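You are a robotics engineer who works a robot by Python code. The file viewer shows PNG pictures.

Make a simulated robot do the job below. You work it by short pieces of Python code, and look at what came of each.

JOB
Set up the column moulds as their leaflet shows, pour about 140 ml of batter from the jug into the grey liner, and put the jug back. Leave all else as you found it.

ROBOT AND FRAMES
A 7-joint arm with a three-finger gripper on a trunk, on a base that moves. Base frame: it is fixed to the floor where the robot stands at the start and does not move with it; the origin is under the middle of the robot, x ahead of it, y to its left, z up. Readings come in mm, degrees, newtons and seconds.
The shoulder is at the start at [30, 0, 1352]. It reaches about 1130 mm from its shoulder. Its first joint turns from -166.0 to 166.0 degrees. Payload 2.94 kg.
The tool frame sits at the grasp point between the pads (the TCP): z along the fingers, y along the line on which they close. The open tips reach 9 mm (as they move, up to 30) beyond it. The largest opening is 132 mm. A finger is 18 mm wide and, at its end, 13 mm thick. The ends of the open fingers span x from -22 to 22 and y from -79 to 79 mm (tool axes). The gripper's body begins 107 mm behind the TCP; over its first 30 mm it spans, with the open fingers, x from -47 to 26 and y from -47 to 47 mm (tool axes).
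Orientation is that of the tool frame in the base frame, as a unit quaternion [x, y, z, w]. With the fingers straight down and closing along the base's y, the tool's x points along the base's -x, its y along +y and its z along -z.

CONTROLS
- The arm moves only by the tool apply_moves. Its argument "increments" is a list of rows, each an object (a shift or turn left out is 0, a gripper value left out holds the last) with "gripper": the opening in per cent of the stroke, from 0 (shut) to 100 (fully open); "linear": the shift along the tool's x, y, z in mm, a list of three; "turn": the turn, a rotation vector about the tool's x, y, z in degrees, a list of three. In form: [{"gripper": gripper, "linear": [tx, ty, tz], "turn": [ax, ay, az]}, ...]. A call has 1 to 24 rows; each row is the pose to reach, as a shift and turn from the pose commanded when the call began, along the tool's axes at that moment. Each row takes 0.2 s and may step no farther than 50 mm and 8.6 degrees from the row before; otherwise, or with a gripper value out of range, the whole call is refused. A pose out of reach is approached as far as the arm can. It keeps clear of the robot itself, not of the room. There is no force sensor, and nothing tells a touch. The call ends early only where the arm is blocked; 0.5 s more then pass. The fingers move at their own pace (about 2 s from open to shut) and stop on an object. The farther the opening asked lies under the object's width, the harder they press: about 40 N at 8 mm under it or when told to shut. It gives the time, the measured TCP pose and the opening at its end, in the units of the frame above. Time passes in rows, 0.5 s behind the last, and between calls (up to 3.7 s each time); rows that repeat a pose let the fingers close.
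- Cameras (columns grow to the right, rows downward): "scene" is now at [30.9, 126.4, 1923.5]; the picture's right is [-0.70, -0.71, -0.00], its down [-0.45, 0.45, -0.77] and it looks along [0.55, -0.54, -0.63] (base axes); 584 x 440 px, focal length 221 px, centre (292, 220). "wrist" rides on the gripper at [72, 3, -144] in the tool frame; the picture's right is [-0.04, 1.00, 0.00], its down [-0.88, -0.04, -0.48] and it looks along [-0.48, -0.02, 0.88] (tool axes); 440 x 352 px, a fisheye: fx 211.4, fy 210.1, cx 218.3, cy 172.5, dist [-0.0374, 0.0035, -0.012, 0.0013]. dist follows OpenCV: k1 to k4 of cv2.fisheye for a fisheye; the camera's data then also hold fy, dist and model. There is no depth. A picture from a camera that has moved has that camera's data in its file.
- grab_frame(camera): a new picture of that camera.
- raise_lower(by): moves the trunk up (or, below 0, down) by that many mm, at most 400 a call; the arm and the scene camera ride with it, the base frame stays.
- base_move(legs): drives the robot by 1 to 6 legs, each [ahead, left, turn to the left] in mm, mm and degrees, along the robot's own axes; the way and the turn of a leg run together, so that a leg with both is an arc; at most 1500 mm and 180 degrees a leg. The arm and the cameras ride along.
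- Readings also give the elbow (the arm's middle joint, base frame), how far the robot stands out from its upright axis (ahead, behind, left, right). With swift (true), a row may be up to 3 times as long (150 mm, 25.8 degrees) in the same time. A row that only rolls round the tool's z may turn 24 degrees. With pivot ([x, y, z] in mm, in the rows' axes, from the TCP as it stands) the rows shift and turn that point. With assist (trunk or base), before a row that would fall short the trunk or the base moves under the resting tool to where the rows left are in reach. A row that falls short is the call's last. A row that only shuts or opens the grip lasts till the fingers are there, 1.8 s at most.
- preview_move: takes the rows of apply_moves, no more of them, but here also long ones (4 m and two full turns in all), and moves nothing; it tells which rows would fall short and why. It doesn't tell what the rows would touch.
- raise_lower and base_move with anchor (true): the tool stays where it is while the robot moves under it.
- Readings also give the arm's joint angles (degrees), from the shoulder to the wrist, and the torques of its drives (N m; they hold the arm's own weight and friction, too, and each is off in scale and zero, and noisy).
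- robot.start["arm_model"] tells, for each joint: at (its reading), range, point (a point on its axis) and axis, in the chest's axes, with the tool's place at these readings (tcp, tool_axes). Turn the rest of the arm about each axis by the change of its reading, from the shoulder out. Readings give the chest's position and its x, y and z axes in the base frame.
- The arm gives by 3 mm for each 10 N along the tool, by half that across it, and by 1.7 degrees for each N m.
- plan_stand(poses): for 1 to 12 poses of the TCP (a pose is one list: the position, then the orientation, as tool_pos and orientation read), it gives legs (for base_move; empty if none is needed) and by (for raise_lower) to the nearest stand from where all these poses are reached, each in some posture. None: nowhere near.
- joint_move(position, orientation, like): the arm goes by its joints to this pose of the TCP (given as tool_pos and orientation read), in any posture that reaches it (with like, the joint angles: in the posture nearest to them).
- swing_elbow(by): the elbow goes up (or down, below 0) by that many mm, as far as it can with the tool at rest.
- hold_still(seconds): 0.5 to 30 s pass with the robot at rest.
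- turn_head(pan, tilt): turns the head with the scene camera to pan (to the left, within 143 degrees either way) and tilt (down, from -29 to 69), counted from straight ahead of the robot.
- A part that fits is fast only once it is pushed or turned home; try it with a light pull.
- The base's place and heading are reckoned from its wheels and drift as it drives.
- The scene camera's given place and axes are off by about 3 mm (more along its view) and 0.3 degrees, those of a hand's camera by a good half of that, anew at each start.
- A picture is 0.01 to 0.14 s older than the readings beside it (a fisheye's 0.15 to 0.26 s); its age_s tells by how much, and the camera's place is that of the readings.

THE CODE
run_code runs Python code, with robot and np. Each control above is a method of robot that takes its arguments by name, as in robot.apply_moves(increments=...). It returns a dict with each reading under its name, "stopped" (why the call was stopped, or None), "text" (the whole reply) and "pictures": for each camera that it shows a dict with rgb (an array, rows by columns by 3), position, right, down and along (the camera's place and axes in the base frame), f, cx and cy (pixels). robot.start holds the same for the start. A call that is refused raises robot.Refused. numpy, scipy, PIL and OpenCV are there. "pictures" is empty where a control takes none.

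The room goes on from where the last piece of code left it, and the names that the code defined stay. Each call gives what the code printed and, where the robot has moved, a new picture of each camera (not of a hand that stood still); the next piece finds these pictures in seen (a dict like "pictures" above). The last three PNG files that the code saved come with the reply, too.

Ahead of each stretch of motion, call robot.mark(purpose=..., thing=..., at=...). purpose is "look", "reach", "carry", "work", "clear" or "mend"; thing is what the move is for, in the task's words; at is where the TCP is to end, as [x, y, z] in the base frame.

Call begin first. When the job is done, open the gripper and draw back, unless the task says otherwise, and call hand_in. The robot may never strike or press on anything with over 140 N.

Request:
begin()

```text
The code runs in /workdir/runs/start0.
time_s: 0.0
tool_pos: [-36.8, -367.0, 1063.9]
orientation: [0.0, 1.0, 0.001, 0.0]
gripper_width: 131.9
joint angles: [100.3, -0.4, 45.5, 114.1, 0.0, 20.8, -100.3]
joint torques: [-0.28, -13.03, -25.73, -5.15, -0.16, 0.06, -0.05]
elbow: [-6.4, -182.1, 1704.6]
trunk travel left (down, up): [-416.0, 124.0]
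robot x, y, heading: [-2.8, 0.3, 0.2]
stands out: [270.0, 270.0, 270.0, 456.0]
chest position: [0.2, -3.4, 1351.3]
chest axes: [[1.0, 0.0, 0.0], [0.0, 1.0, 0.0019], [0.0, -0.0019, 1.0]]
head pan, tilt: [-44.6, 39.3]
at 0 s; pictures: scene, wrist
```

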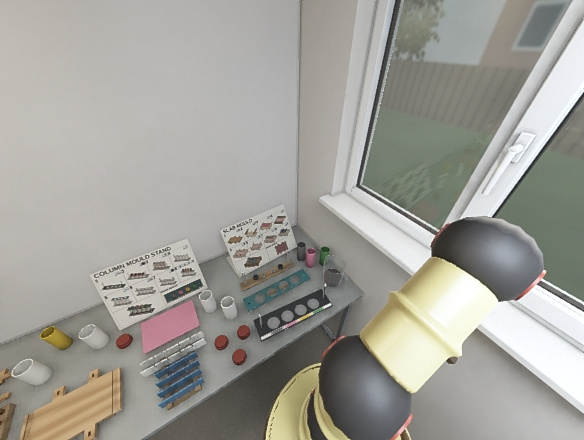

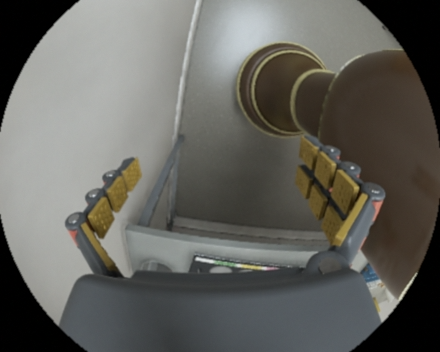

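```python
from PIL import Image
import cv2, json
print(robot.start.keys())
for k,v in robot.start.items():
    if k not in ('pictures',): print(k, v)
p=robot.start['pictures']['scene']
print({k:v for k,v in p.items() if k!='rgb'})
def crop(p,box,s,name):
    im=Image.fromarray(p['rgb']).crop(box)
    im=im.resize((int(im.width*s),int(im.height*s)),Image.LANCZOS); im.save(name)
crop(p,(0,190,380,440),3.5,'a.png')
crop(p,(80,230,220,340),8,'b.png')
print([m for m in dir(robot) if not m.startswith('_')])
```

```text
dict_keys(['stopped', 'text', 'time_s', 'tool_pos', 'orientation', 'gripper_width', 'joint angles', 'joint torques', 'elbow', 'trunk travel left (down, up)', 'robot x, y, heading', 'stands out', 'chest position', 'chest axes', 'head pan, tilt', 'pictures', 'arm_model'])
stopped None
text time_s: 0.0
tool_pos: [-36.8, -367.0, 1063.9]
orientation: [0.0, 1.0, 0.001, 0.0]
gripper_width: 131.9
joint angles: [100.3, -0.4, 45.5, 114.1, 0.0, 20.8, -100.3]
joint torques: [-0.28, -13.03, -25.73, -5.15, -0.16, 0.06, -0.05]
elbow: [-6.4, -182.1, 1704.6]
trunk travel left (down, up): [-416.0, 124.0]
robot x, y, heading: [-2.8, 0.3, 0.2]
stands out: [270.0, 270.0, 270.0, 456.0]
chest position: [0.2, -3.4, 1351.3]
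chest axes: [[1.0, 0.0, 0.0], [0.0, 1.0, 0.0019], [0.0, -0.0019, 1.0]]
head pan, tilt: [-44.6, 39.3]
time_s 0.0
tool_pos [-36.8, -367.0, 1063.9]
orientation [0.0, 1.0, 0.001, 0.0]
gripper_width 131.9
joint angles [100.3, -0.4, 45.5, 114.1, 0.0, 20.8, -100.3]
joint torques [-0.28, -13.03, -25.73, -5.15, -0.16, 0.06, -0.05]
elbow [-6.4, -182.1, 1704.6]
trunk travel left (down, up) [-416.0, 124.0]
robot x, y, heading [-2.8, 0.3, 0.2]
stands out [270.0, 270.0, 270.0, 456.0]
chest position [0.2, -3.4, 1351.3]
chest axes [[1.0, 0.0, 0.0], [0.0, 1.0, 0.0019], [0.0, -0.0019, 1.0]]
head pan, tilt [-44.6, 39.3]
arm_model {'at': [100.33, -0.39, 45.48, 114.08, 0.01, 20.78, -100.34], 'range': [[-164.0, 164.0], [-84.0, 118.0], [-26.0, 95.0], [2.0, 147.0], [-164.0, 164.0], [-115.0, 115.0], [-172.0, 172.0]], 'point': [[30.0, 2.2, -176.9], [30.0, 2.5, 1.1], [30.3, 4.4, 224.7], [-3.4, -180.0, 353.4], [-18.8, -264.6, 244.9], [-36.7, -363.3, -17.3], [-36.7, -363.5, -87.3]], 'axis': [[0.0, -0.0019, -1.0], [0.9838, -0.1794, 0.0003], [0.9838, -0.1794, 0.0003], [0.9838, -0.1794, 0.0003], [-0.0638, -0.3516, -0.934], [0.9838, -0.1794, 0.0004], [-0.0001, -0.0027, -1.0]], 'slides': [False, False, False, False, False, False, False], 'tcp': [-36.7, -364.0, -285.3], 'tool_axes': [[-1.0, 0.0, 0.0001], [0.0, 1.0, -0.0027], [-0.0001, -0.0027, -1.0]]}
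{'position': array([  30.9,  126.4, 1923.5]), 'right': array([-0.7022, -0.712 , -0.0013]), 'down': array([-0.4507,  0.4459, -0.7733]), 'along': array([ 0.5512, -0.5424, -0.6341]), 'f': 221.2, 'cx': 292.0, 'cy': 220.0, 'age_s': 0.04}
['Refused', 'start']
at 0 s; pictures: a.png, b.png
```

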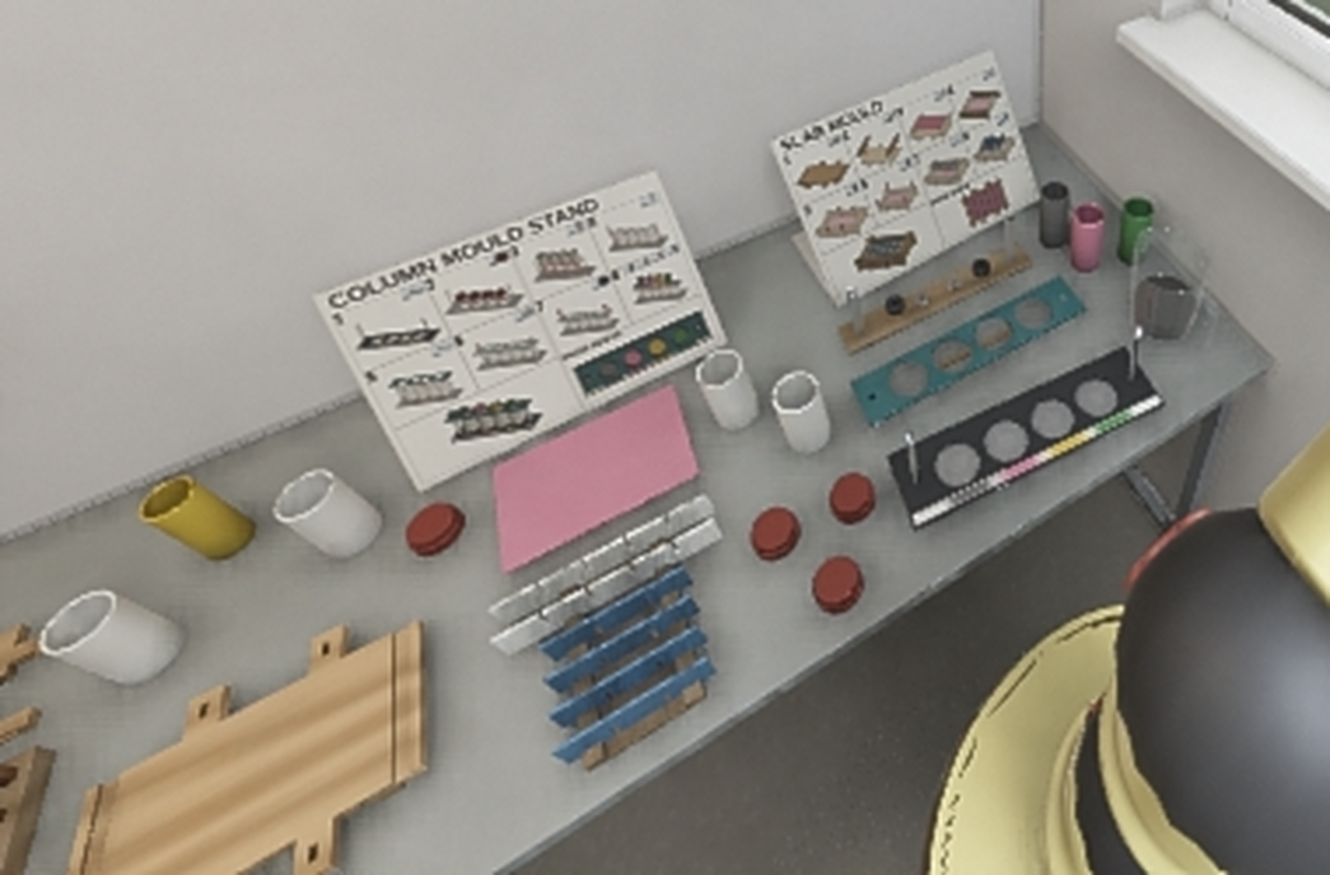

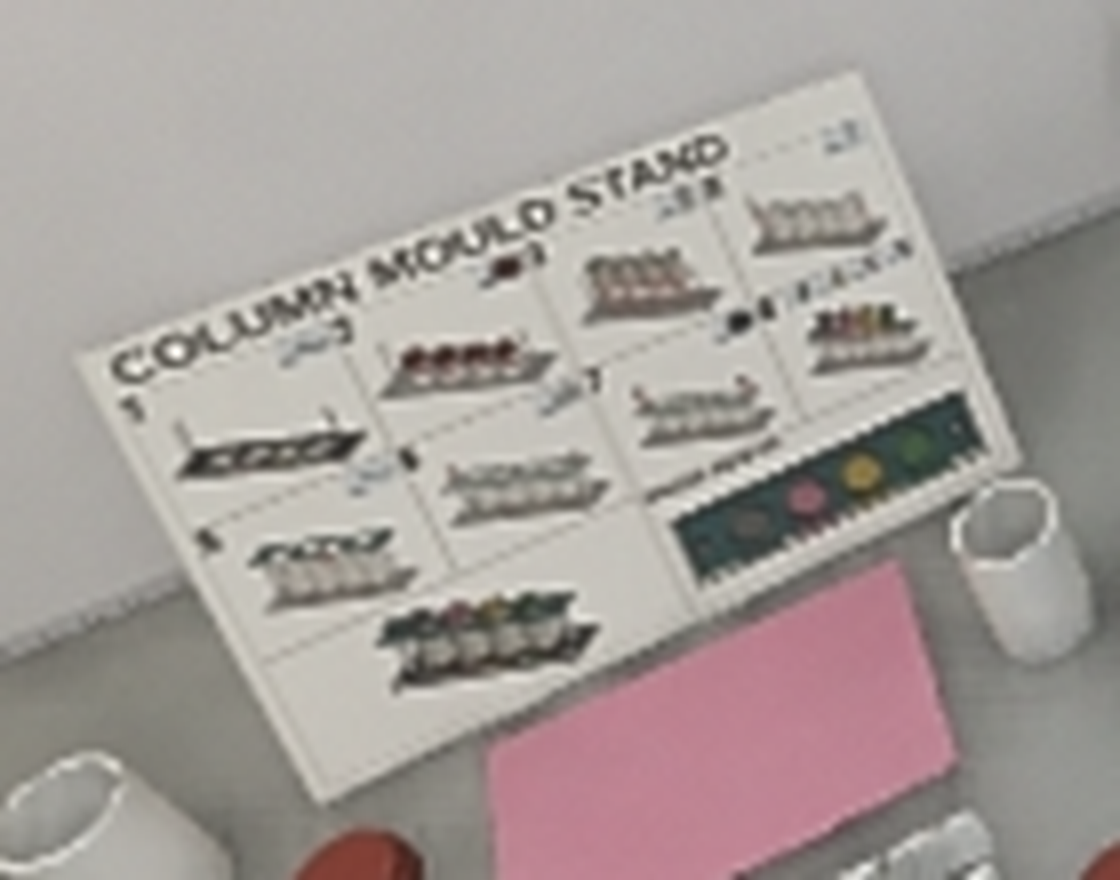

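```python
P0=robot.start['pictures']['scene']
robot.mark(purpose="look",thing="column mould parts and leaflet",at=[-37,-367,1064])
r=robot.turn_head(pan=0,tilt=52)
print(r['text'])
P1=robot.grab_frame(camera='scene')['pictures']['scene']
print({k:v for k,v in P1.items() if k!='rgb'})
crop(P1,(0,0,584,440),2.5,'a.png')
```

```text
time_s: 1.5
tool_pos: [-36.8, -366.8, 1063.5]
orientation: [0.0, 1.0, 0.001, 0.0]
gripper_width: 131.9
joint angles: [100.3, -0.3, 45.5, 114.1, 0.0, 20.8, -100.3]
joint torques: [-0.12, -13.46, -26.44, -4.21, -0.09, 0.04, 0.02]
elbow: [-5.8, -183.5, 1701.9]
trunk travel left (down, up): [-416.0, 124.0]
robot x, y, heading: [-2.8, 0.3, 0.2]
stands out: [270.0, 270.0, 270.0, 456.0]
chest position: [0.2, -3.4, 1351.3]
chest axes: [[1.0, 0.0, 0.0], [0.0, 1.0, 0.0019], [0.0, -0.0019, 1.0]]
head pan, tilt: [0.1, 52.1]
{'position': array([  45.1,  186.6, 1905.6]), 'right': array([ 9.0e-04, -1.0e+00, -1.9e-03]), 'down': array([-7.886e-01,  4.000e-04, -6.149e-01]), 'along': array([ 0.6149,  0.002 , -0.7886]), 'f': 221.2, 'cx': 292.0, 'cy': 220.0, 'age_s': 0.027}
at 2 s; pictures: scene, wrist, a.png
```

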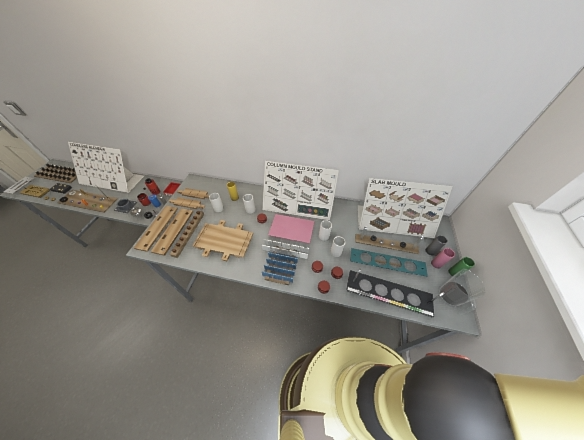

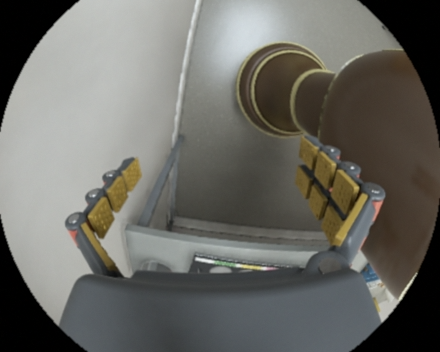

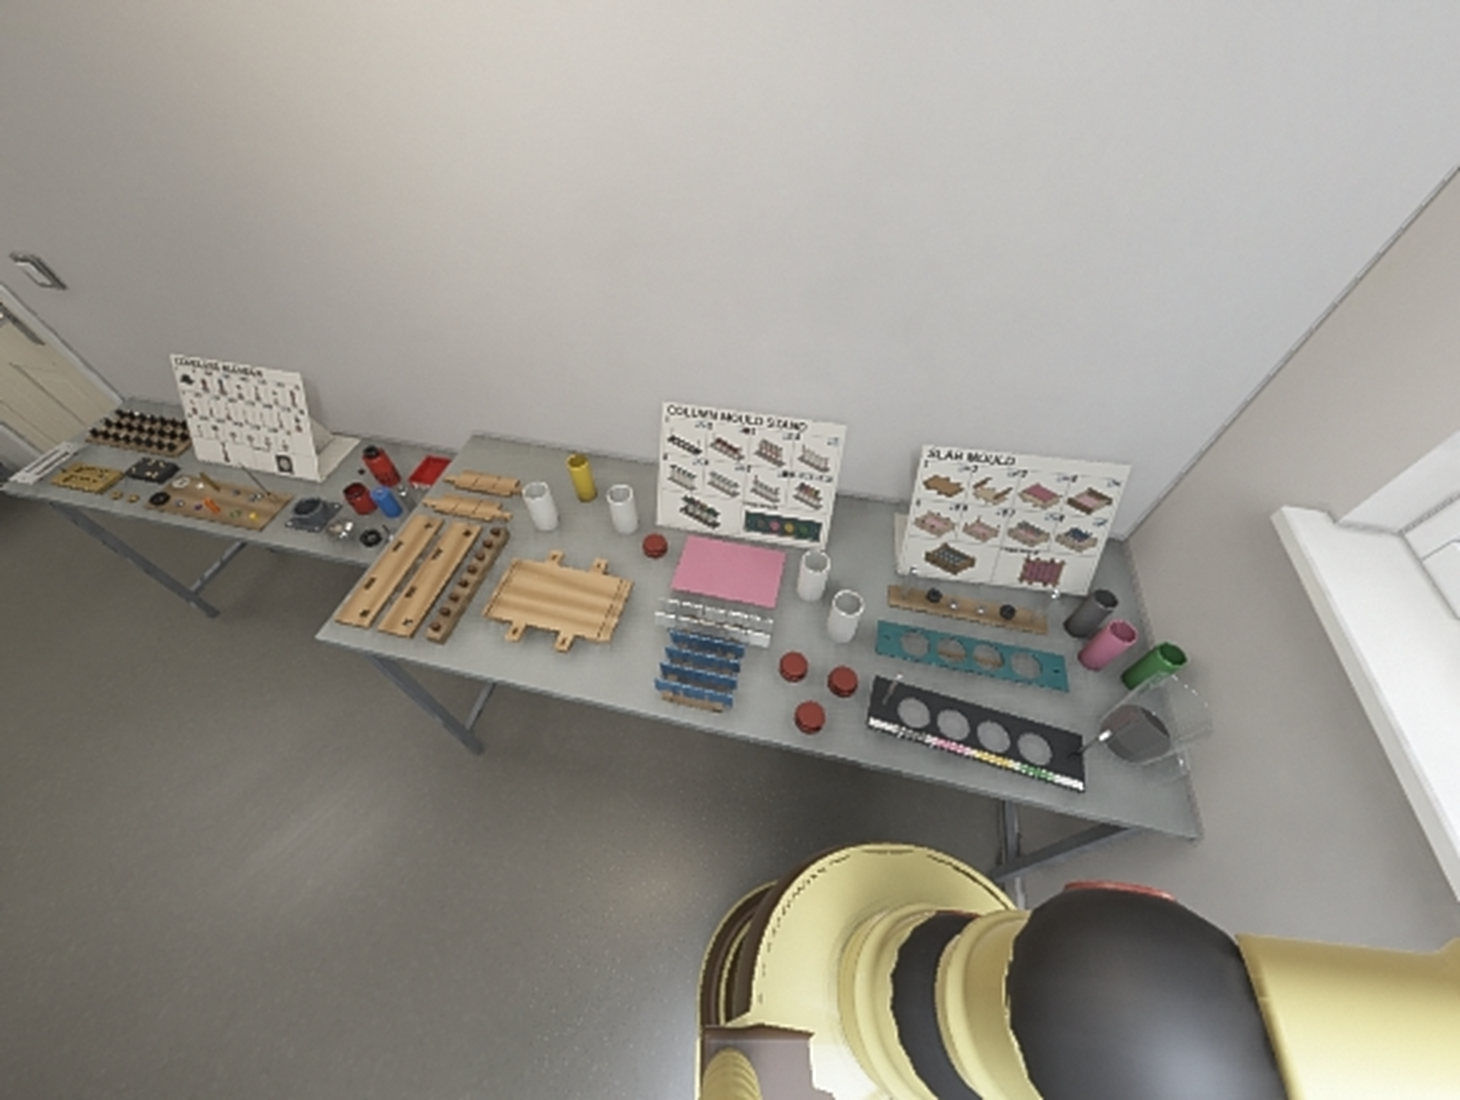

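```python
from scipy.spatial.transform import Rotation as Rot
from scipy.optimize import least_squares
from PIL import ImageDraw
np.set_printoptions(precision=1,suppress=True,linewidth=150)
W0=robot.start['pictures']['wrist']
print({k:v for k,v in W0.items() if k!='rgb'})
def axes(p):
    A=np.array([p['right'],p['down'],p['along']],float).T
    u,s,vt=np.linalg.svd(A); return u@vt
def ray(p,u,v):
    if 'dist' in p:
        K=np.array([[p['f'],0,p['cx']],[0,p['fy'],p['cy']],[0,0,1.]])
        x=(u-p['cx'])/p['f']; y=(v-p['cy'])/p['fy']; td=np.hypot(x,y); k=p['dist']; t=td
        for _ in range(20):
            f=t*(1+k[0]*t**2+k[1]*t**4+k[2]*t**6+k[3]*t**8)-td
            t-=f/(1+3*k[0]*t**2+5*k[1]*t**4+7*k[2]*t**6+9*k[3]*t**8)
        d=np.array([np.sin(t)*x/max(td,1e-9),np.sin(t)*y/max(td,1e-9),np.cos(t)])
    else:
        d=np.array([(u-p['cx'])/p['f'],(v-p['cy'])/p['f'],1.]); d/=np.linalg.norm(d)
    return np.array(p['position'],float),axes(p)@d
def proj(p,X):
    X=np.asarray(X,float); one=X.ndim==1; X=X.reshape(-1,3)
    c=(X-np.array(p['position']))@axes(p)
    if 'dist' in p:
        r=np.hypot(c[:,0],c[:,1]); t=np.arctan2(r,c[:,2]); k=p['dist']
        td=t*(1+k[0]*t**2+k[1]*t**4+k[2]*t**6+k[3]*t**8)
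        o=np.c_[p['cx']+p['f']*td*c[:,0]/np.maximum(r,1e-9),p['cy']+p['fy']*td*c[:,1]/np.maximum(r,1e-9)]
    else:
        o=np.c_[p['cx']+p['f']*c[:,0]/c[:,2],p['cy']+p['f']*c[:,1]/c[:,2]]
    return o[0] if one else o
def onz(p,u,v,z):
    o,d=ray(p,u,v); return o+d*(z-o[2])/d[2]
def tri(*obs):
    A=np.zeros((3,3));b=np.zeros(3)
    for p,u,v in obs:
        o,d=ray(p,u,v); M=np.eye(3)-np.outer(d,d); A+=M;b+=M@o
    X=np.linalg.solve(A,b)
    return X,[np.round(proj(p,X)-[u,v],1) for p,u,v in obs]
crop(P1,(300,190,500,345),7,'a.png')
crop(W0,(110,210,350,290),6,'b.png')
crop(P0,(190,220,370,370),7,'c.png')
```

```text
{'position': array([-110.4, -366. , 1207.5]), 'right': array([0., 1., 0.]), 'down': array([ 0.9, -0. ,  0.5]), 'along': array([ 0.5, -0. , -0.9]), 'f': 211.4, 'cx': 218.3, 'cy': 172.5, 'fy': 210.1, 'dist': array([-0.,  0., -0.,  0.]), 'model': 'fisheye', 'age_s': 0.211}
at 2 s; pictures: a.png, b.png, c.png
```

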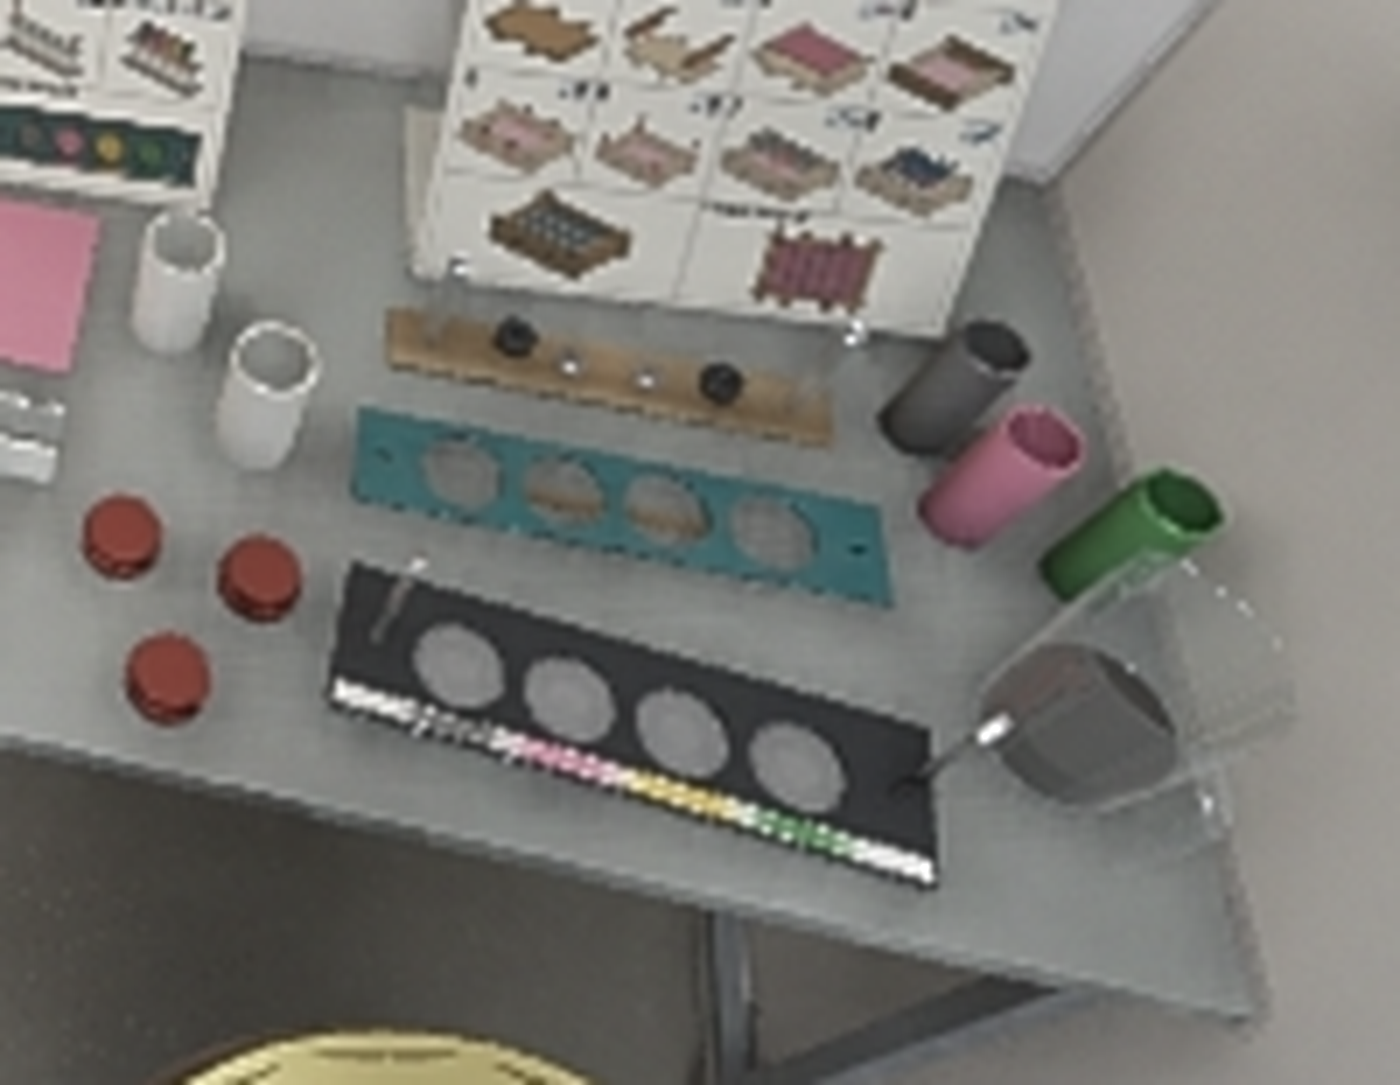

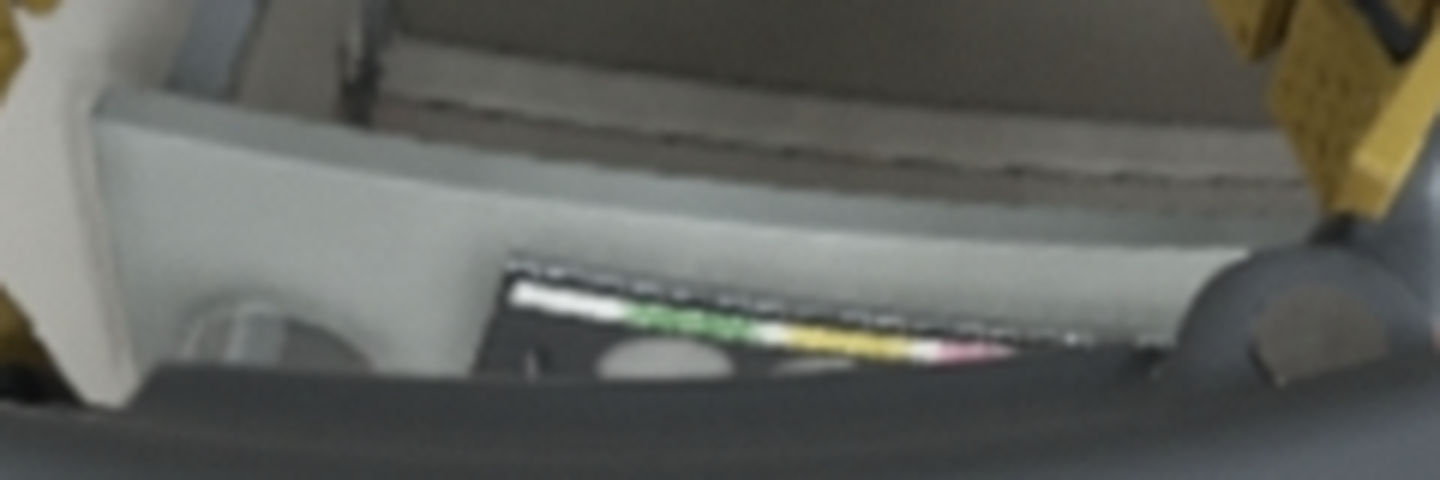

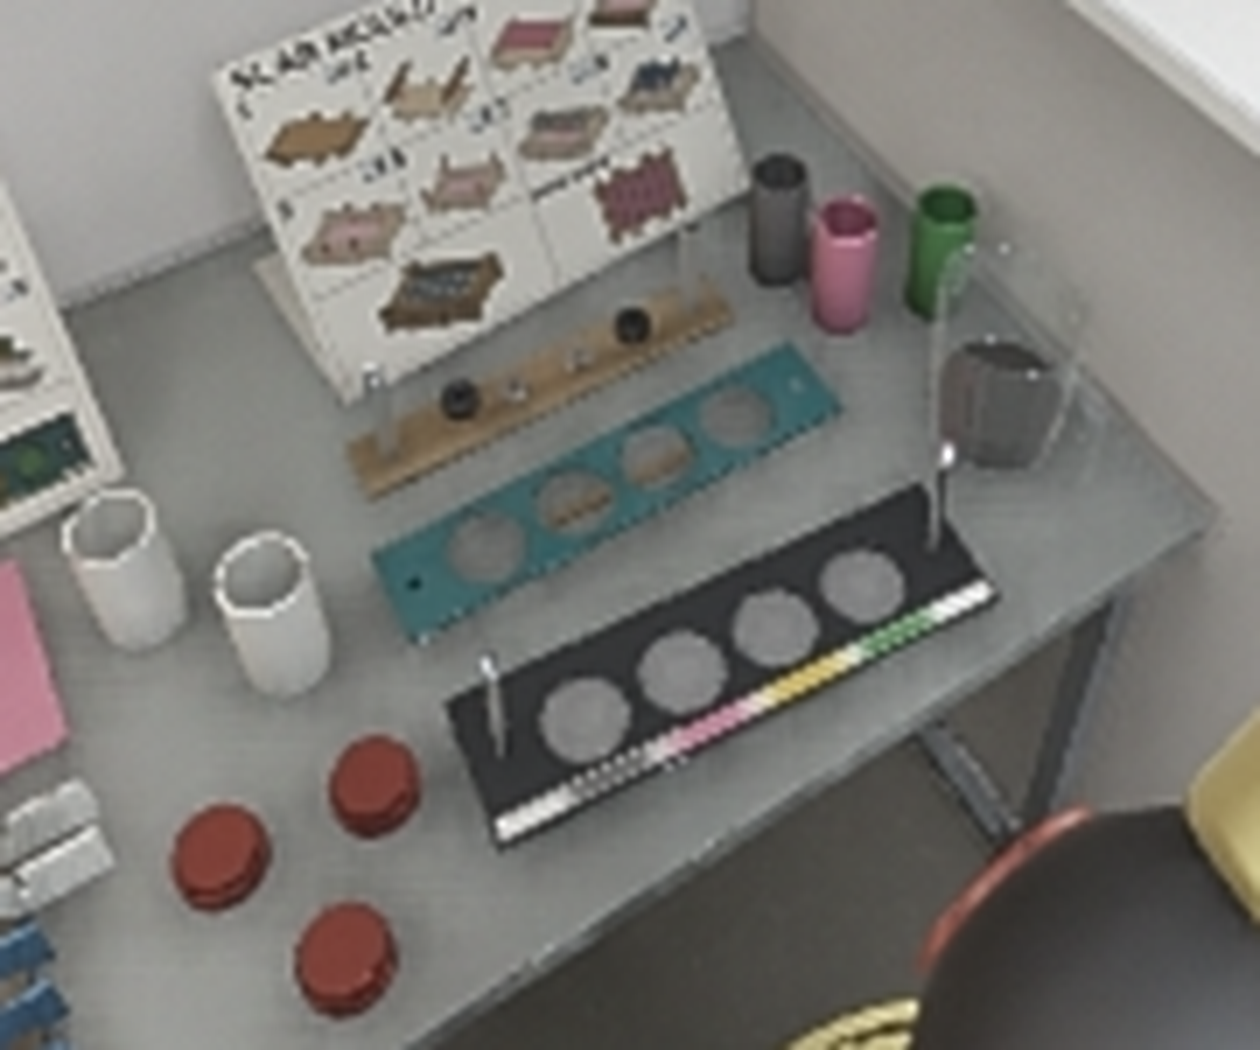

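```python
a=lambda x,y:(P1,300+x/7,190+y/7)
b=lambda x,y:(W0,110+x/6-.5,210+y/6-.5)
c=lambda x,y:(P0,190+x/7,220+y/7)
print('strip end',tri(a(930,868),b(512,292),c(985,592)))
print('table corner',tri(a(1250,1015),b(100,118),c(1210,520)))
print('green mid',tri(a(803,832),b(692,322),c(895,634)))
print('yellow mid',tri(a(680,795),b(850,343),c(805,676)))
print('plug',tri(a(168,670),c(346,952)))
```

```text
strip end (array([ 323.4, -442.5,  863.6]), [array([-0. , -0.1]), array([ 0.9, -0.6]), array([ 0.2, -0.5])])
table corner (array([ 241.8, -619.4,  845.1]), [array([ 0.5, -0. ]), array([-0.2,  0. ]), array([-0.3,  0.3])])
green mid (array([ 346.1, -367.3,  866.2]), [array([-0.2, -0.4]), array([ 0.2, -0.2]), array([0.3, 0. ])])
yellow mid (array([ 369.9, -296.3,  866.2]), [array([ 0.2, -0.4]), array([ 0.1, -0.1]), array([0.1, 0.4])])
plug (array([467.3,  28.5, 827.1]), [array([-0. ,  0.1]), array([-0.1, -0.1])])
at 2 s; pictures: none, as the robot has not moved
```

```python
def ortho(p,z,x0,x1,y0,y1,s,name=None,grid=100):
    xs=np.arange(x1,x0,-1/s); ys=np.arange(y1,y0,-1/s)
    X,Y=np.meshgrid(xs,ys,indexing='ij')
    uv=proj(p,np.c_[X.ravel(),Y.ravel(),np.full(X.size,z)])
    off=0 if 'dist' in p else .5
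    im=cv2.remap(p['rgb'],(uv[:,0]-off).reshape(X.shape).astype('f4'),(uv[:,1]-off).reshape(X.shape).astype('f4'),cv2.INTER_CUBIC)
    im=Image.fromarray(im); d=ImageDraw.Draw(im)
    if grid:
      for x in np.arange(np.ceil(x0/grid)*grid,x1,grid):
        d.text((2,(x1-x)*s),str(int(x)),fill=(255,255,0))
        for y in np.arange(np.ceil(y0/grid)*grid,y1,grid):
            u,v=(y1-y)*s,(x1-x)*s; d.line([u-4,v,u+4,v],fill=(255,0,0)); d.line([u,v-4,u,v+4],fill=(255,0,0))
      for y in np.arange(np.ceil(y0/grid)*grid,y1,grid): d.text(((y1-y)*s,2),str(int(y)),fill=(255,255,0))
    if name: im.save(name)
    return im
ortho(P1,850,150,1300,-800,1100,0.8,'a.png')
# leaflet
crop(P1,(255,155,345,225),14,'b.png')
```

```text
at 2 s; pictures: a.png, b.png
```

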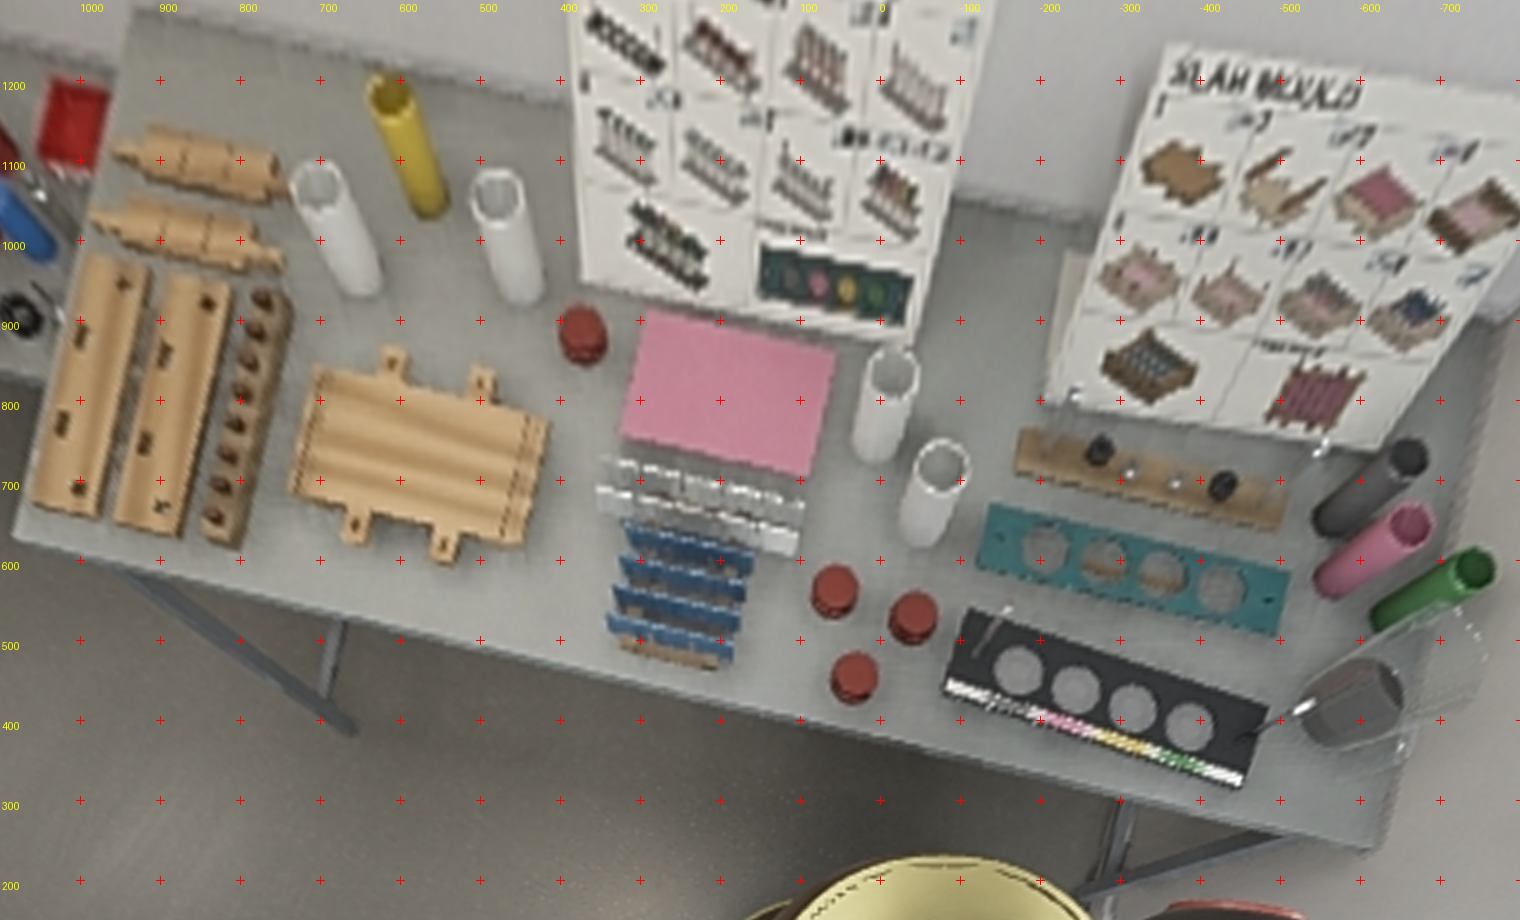

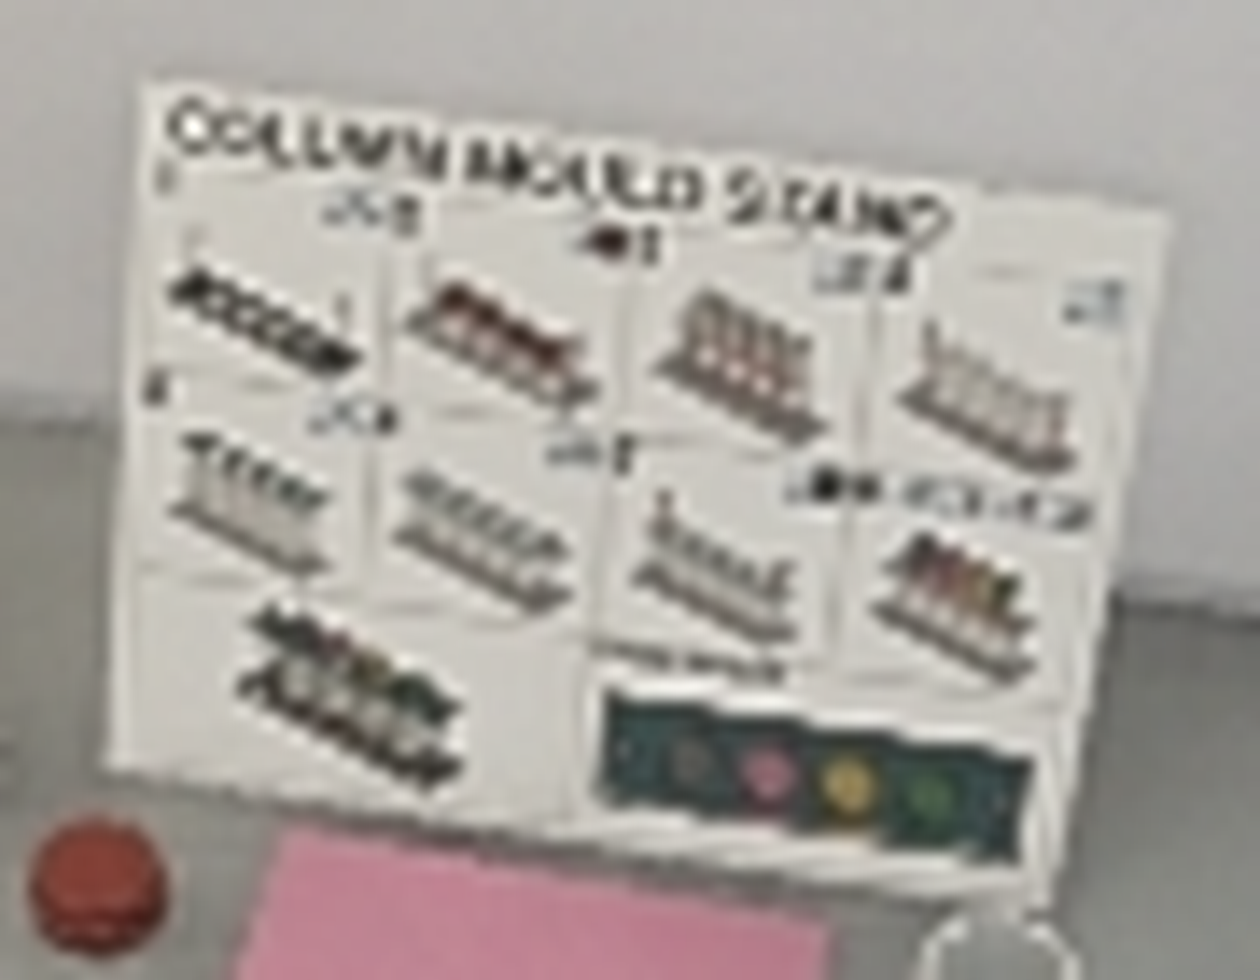

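```python
b1=lambda x,y:(P1,255+x/14,155+y/14)
b0=lambda x,y:(P0,80+x/8,230+y/8)
for n,o in dict(tl=(b1(140,80),b0(72,350)),tr=(b1(1172,210),b0(858,68)),bl=(b1(105,765),b0(322,803)),br=(b1(1050,910),b0(1025,460))).items():
    print(n,tri(*o), onz(*o[0],852))
bl=onz(*b1(105,765),852); br=onz(*b1(1050,910),852); e=(br-bl)/np.linalg.norm(br-bl)
def onplane(p,u,v,X,n):
    o,d=ray(p,u,v); return o+d*((X-o)@n)/(d@n)
print(onplane(*b1(140,80),bl,e),onplane(*b1(1172,210),br,e),onplane(*b0(72,350),bl,e),onplane(*b0(858,68),br,e))
def Rt(yaw,tilt=0):
    # yaw: heading in which the wrist camera looks (tool -x); tilt: fingers lean toward that heading
    return Rot.from_euler('z',yaw,degrees=True)*Rot.from_euler('y',-tilt,degrees=True)*Rot.from_quat([0,1,0,0])
def pose(p,R): return [float(x) for x in p]+[float(x) for x in R.as_quat()]
for t in (0,15,25):
    ps=[pose([1050,565,950],Rt(25,t)),pose([955,655,930],Rt(30,t)),pose([535,-640,950],Rt(-60,t)),pose([390,-385,1080],Rt(-105,t)),pose([460,-170,870],Rt(-105,t))]
    print(t,robot.plan_stand(poses=ps)['text'])
crop(W0,(200,0,440,240),5,'a.png')
```

```text
tl (array([1140.4,  350.8, 1082. ]), [array([-0. , -0.4]), array([0.3, 0.4])]) [1441.   396.1  852. ]
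tr (array([1012.1,  -68.4, 1113.6]), [array([-0., -0.]), array([0., 0.])]) [1331.1 -152.6  852. ]
bl (array([995.1, 384. , 797.3]), [array([0. , 0.1]), array([-0.1, -0.1])]) [949.1 374.4 852. ]
br (array([884.2, -44.8, 830.8]), [array([ 0. , -0.1]), array([0.1, 0.1])]) [866.5 -40.1 852. ]
[1098.3  344.6 1110.7] [1022.5  -71.2 1104.8] [1104.9  343.3 1111.9] [ -11.   134.7 1958.1]
0 legs: None
by: None
15 legs: [[300.0, 75.0, 0.0]]
by: 0.0
25 legs: [[300.0, 75.0, 0.0]]
by: 0.0
at 2 s; pictures: scene, wrist, a.png
```

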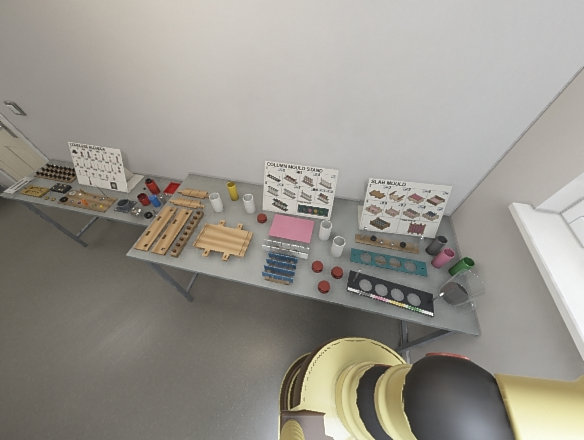

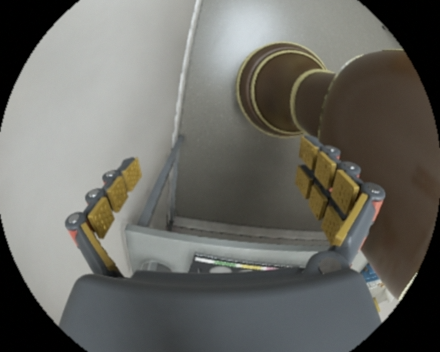

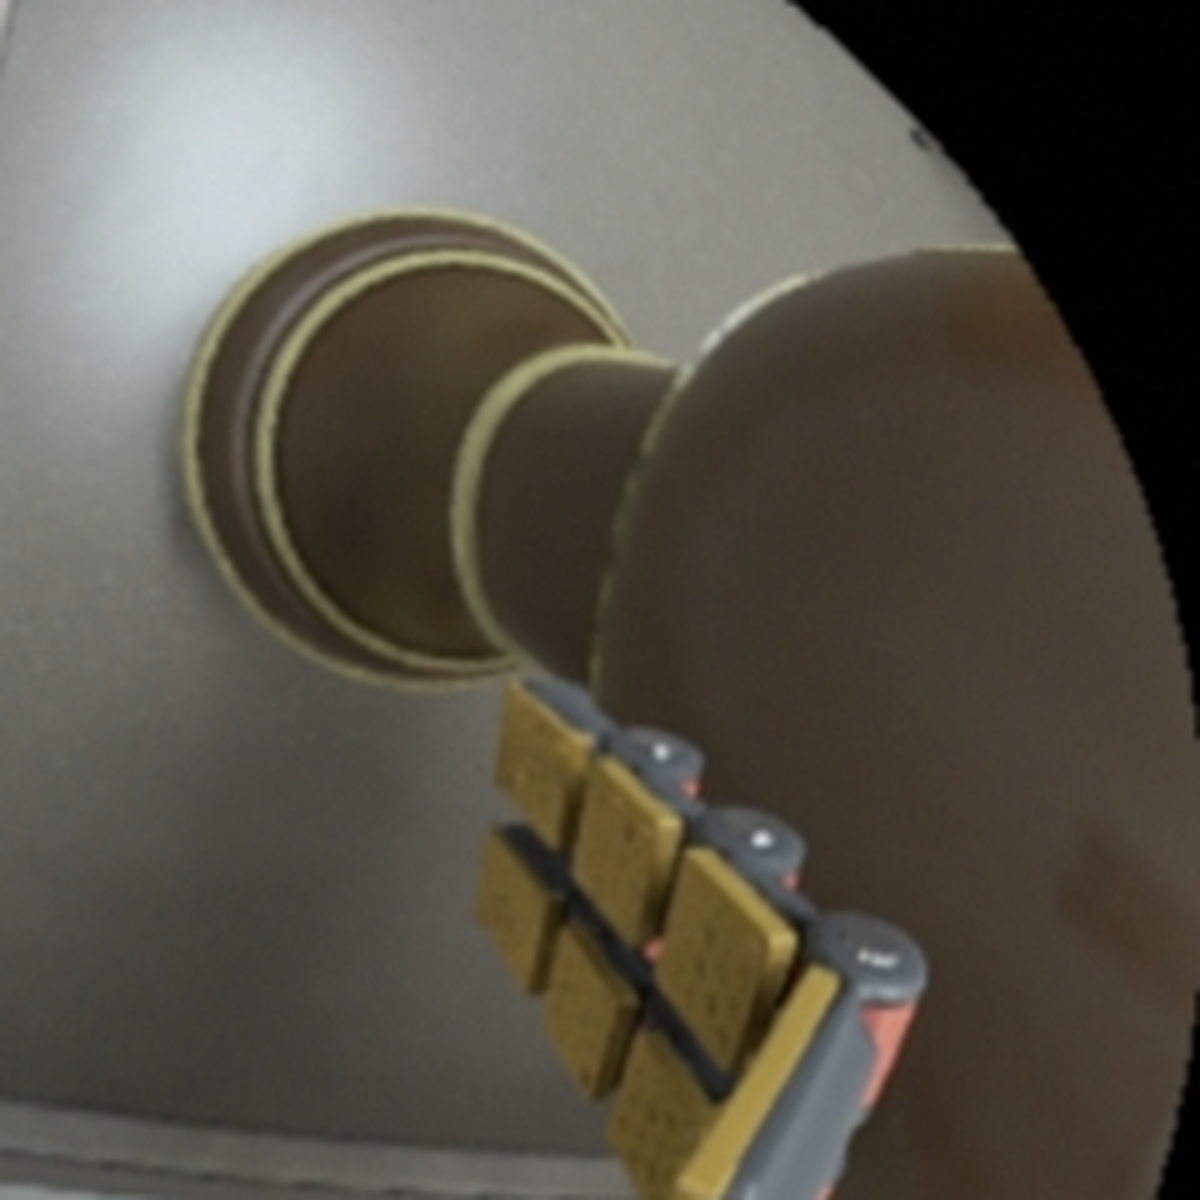

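```python
w=lambda x,y:(W0,200+x/5-.5,y/5-.5)
for pts in ([(185,430),(420,208),(420,688),(250,600),(260,270)],[(260,450),(450,255),(450,668),(320,605),(320,305)],[(455,510),(590,345),(500,640),(490,395)],[(595,660),(690,370),(800,278),(950,245),(620,520)]):
    best=min(((np.std([np.hypot(*(onz(*w(*q),z)[:2]-[0,-2])) for q in pts])/np.mean([np.hypot(*(onz(*w(*q),z)[:2]-[0,-2])) for q in pts]),z,np.mean([np.hypot(*(onz(*w(*q),z)[:2]-[0,-2])) for q in pts])) for z in range(0,1150,10)))
    print(best)
AM=robot.start['arm_model']
def fk(q):
    R=Rot.identity(); t=np.zeros(3); pts=[]
    for i in range(7):
        p=np.array(AM['point'][i]); ax=np.array(AM['axis'][i]); ax=ax/np.linalg.norm(ax)
        pts.append(R.apply(p)+t)
        Ri=Rot.from_rotvec(ax*np.radians(q[i]-AM['at'][i]))
        t=R.apply(p-Ri.apply(p))+t; R=R*Ri
    return R.apply(AM['tcp'])+t, R*Rot.from_matrix(np.array(AM['tool_axes']).T), np.array(pts)
print(fk([0]*7)[0],fk([0]*7)[2], fk([0]*7)[1].as_matrix())
print(fk([0,45,20,30,0,60,0]))
```

```text
(np.float64(0.015985184715926876), 100, np.float64(272.9054437964457))
(np.float64(0.013288910145579433), 210, np.float64(213.76007729816106))
(np.float64(0.008585665623863042), 1140, np.float64(351.8792476632164))
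(np.float64(0.011467851727970463), 890, np.float64(200.95672626003847))
[  30.1    4.8 1129. ] [[  30.     2.2 -176.9]
 [  30.     2.5    1.1]
 [  30.1    3.   224.7]
 [  71.7    3.4  448.2]
 [  30.1    3.7  580.3]
 [  30.1    4.2  861. ]
 [  30.1    4.4  931. ]] [[ 1.  0.  0.]
 [-0.  1.  0.]
 [-0. -0.  1.]]
(array([936.5,   2.4, -21.5]), Rotation.from_matrix(array([[-0.9,  0. ,  0.4],
                            [-0. ,  1. , -0. ],
                            [-0.4, -0. , -0.9]])), array([[  30. ,    2.2, -176.9],
       [  30. ,    2.5,    1.1],
       [ 188.2,    2.9,  159.2],
       [ 408.3,    2.9,  216. ],
       [ 543.5,    3. ,  245.8],
       [ 823.2,    2.9,  221.4],
       [ 852.8,    2.8,  157.9]]))
at 2 s; pictures: none, as the robot has not moved
```

```python
robot.mark(purpose="reach",thing="column mould parts",at=[44,-130,1064])
r=robot.base_move(legs=[[138,232,-13]])
print(r['text'])
```

```text
time_s: 3.9
tool_pos: [43.0, -135.9, 1065.1]
orientation: [0.113, 0.994, 0.0, 0.0]
gripper_width: 131.9
joint angles: [100.3, -0.5, 45.5, 114.2, 0.0, 20.8, -100.3]
joint torques: [-0.94, -12.68, -26.27, -5.12, -0.17, 0.05, -0.01]
elbow: [113.8, 39.2, 1703.9]
trunk travel left (down, up): [-416.0, 124.0]
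robot x, y, heading: [158.4, 216.6, -13.0]
stands out: [270.0, 270.0, 270.0, 455.0]
chest position: [159.2, 213.3, 1350.9]
chest axes: [[0.9742, -0.2257, -0.0004], [0.2257, 0.9742, 0.0011], [0.0001, -0.0011, 1.0]]
head pan, tilt: [0.1, 52.1]
at 4 s; pictures: scene, wrist
```

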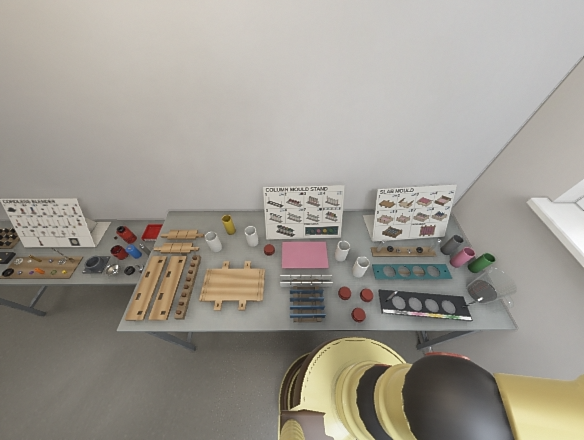

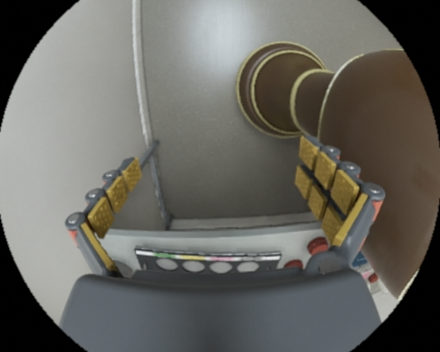

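```python
LOG=[]; PICS={}
class S: pass
st=S()
def setstate(r):
    st.r=r; st.p=np.array(r['tool_pos'],float); st.R=Rot.from_quat(r['orientation'])
setstate(r); st.cp=st.p.copy(); st.cR=st.R
def sample(wps,p0,R0,v=45,w=8,blend=60,ease=True,vend=None):
    P=[np.array(p0,float)]+[np.array(x[0],float) for x in wps]; Q=[R0]+[x[1] for x in wps]
    # dense polyline with rounded corners
    D=[(P[0],Q[0])]
    def lerp(a,b,t): return (a[0]+(b[0]-a[0])*t, a[1]*Rot.from_rotvec((a[1].inv()*b[1]).as_rotvec()*t))
    N=list(zip(P,Q)); cur=N[0]
    for i in range(1,len(N)):
        if i<len(N)-1:
            bl=wps[i-1][2] if len(wps[i-1])>2 else blend
            L1=max(np.linalg.norm(P[i]-P[i-1]),1e-6); L2=max(np.linalg.norm(P[i+1]-P[i]),1e-6)
            A=lerp(N[i],N[i-1],min(bl/L1,.5)); B=lerp(N[i],N[i+1],min(bl/L2,.5))
            D+=[lerp(cur,A,t) for t in np.linspace(0,1,40)[1:]]
            D+=[lerp(lerp(A,N[i],t),lerp(N[i],B,t),t) for t in np.linspace(0,1,20)[1:]]; cur=B
        else: D+=[lerp(cur,N[i],t) for t in np.linspace(0,1,40)[1:]]
    s=np.r_[0,np.cumsum([max(np.linalg.norm(D[i+1][0]-D[i][0])/v,np.degrees((D[i][1].inv()*D[i+1][1]).magnitude())/w,1e-9) for i in range(len(D)-1)])]
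    T=s[-1]
    if ease and T>1.5:
        n=int(np.ceil(T+1.1)); ww=np.ones(n); ww[0]=.55; ww[-1]=.35 
        ss=np.cumsum(ww)/ww.sum()*T
    else:
        n=max(1,int(np.ceil(T-1e-6))); ss=np.arange(1,n+1)/n*T
    out=[]
    for x in ss:
        i=min(np.searchsorted(s,x,side='right')-1,len(D)-2); out.append(lerp(D[i],D[i+1],min(1,(x-s[i])/(s[i+1]-s[i]))))
    return out
def mkrows(poses,p0,R0,grips=None):
    rows=[]
    for i,(p,R) in enumerate(poses):
        d={'linear':[float(x) for x in R0.inv().apply(p-p0)],'turn':[float(x) for x in np.degrees((R0.inv()*R).as_rotvec())]}
        if grips is not None and grips[i] is not None: d['gripper']=float(grips[i])
        rows.append(d)
    return rows
def report(r):
    e=st.p-st.cp; a=np.degrees((st.R*st.cR.inv()).as_rotvec())
    print('t',r['time_s'],'pos',st.p,'err',e,'rot err',np.round(a,2).tolist(),'grip',r['gripper_width'],'stop',r['stopped'],'\n  q',r['joint angles'],'tau',r['joint torques'],'trunk',r['trunk travel left (down, up)'][1])
def send(poses,grips=None,quiet=False,**kw):
    n=len(poses); k=int(np.ceil(n/24)); cuts=np.linspace(0,n,k+1).round().astype(int)
    for i0,i1 in zip(cuts[:-1],cuts[1:]):
        r=robot.apply_moves(increments=mkrows(poses[i0:i1],st.cp,st.cR,None if grips is None else grips[i0:i1]),**kw)
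        setstate(r); st.cp,st.cR=poses[i1-1][0].copy(),poses[i1-1][1]; LOG.append((st.cp.copy(),st.cR,{k:v for k,v in r.items() if k!='pictures'}))
        if r['stopped']: print(r['text']); break
    if not quiet: report(r)
    return r
def go(wps,grip=None,gfrom=0,hold=0,**kw):
    sk={k:kw.pop(k) for k in ('swift','quiet','assist') if k in kw}
    poses=sample(wps,st.cp,st.cR,**kw); poses+= [poses[-1]]*hold
    grips=None if grip is None else [grip if i>=gfrom else None for i in range(len(poses))]
    return send(poses,grips,**sk)
def grip(g):
    return send([(st.cp,st.cR)],[g])
def pv(wps):
    print(robot.preview_move(increments=mkrows([(np.array(x[0],float),x[1]) for x in wps],st.cp,st.cR))['text'])
def snap(name,cam='wrist',n=4):
    ps=[robot.grab_frame(camera=cam)['pictures'][cam] for _ in range(n)]
    p=dict(ps[-1]); p['rgb']=np.clip(np.mean([x['rgb'] for x in ps],0)+.5,0,255).astype('u1'); p['tp']=st.p.copy(); p['tR']=st.R; p['cp']=st.cp.copy(); p['cR']=st.cR
    PICS[name]=p; return p
S2=snap('S2','scene'); snap('w_s2')
pv([([250,-260,1075],Rt(-13)),([480,-260,1055],Rt(-13)),([820,50,1050],Rt(-12,35)),([860,250,1050],Rt(-12,35)),([875,372,950],Rt(10,10))])
print(onz(S2,344,292,875), onz(P1,317.4,266,875))
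```

```text
would fall short: row 5 (row 5: joint 5 at its end (1 is at the shoulder); short by 39.0 mm and 8.0 degrees; another posture of the arm reaches the last pose; with assist the robot looks for a place from which the rows are in reach)
[556.1  65.4 875. ] [552.2  59.9 875. ]
at 4 s; pictures: scene, wrist
```

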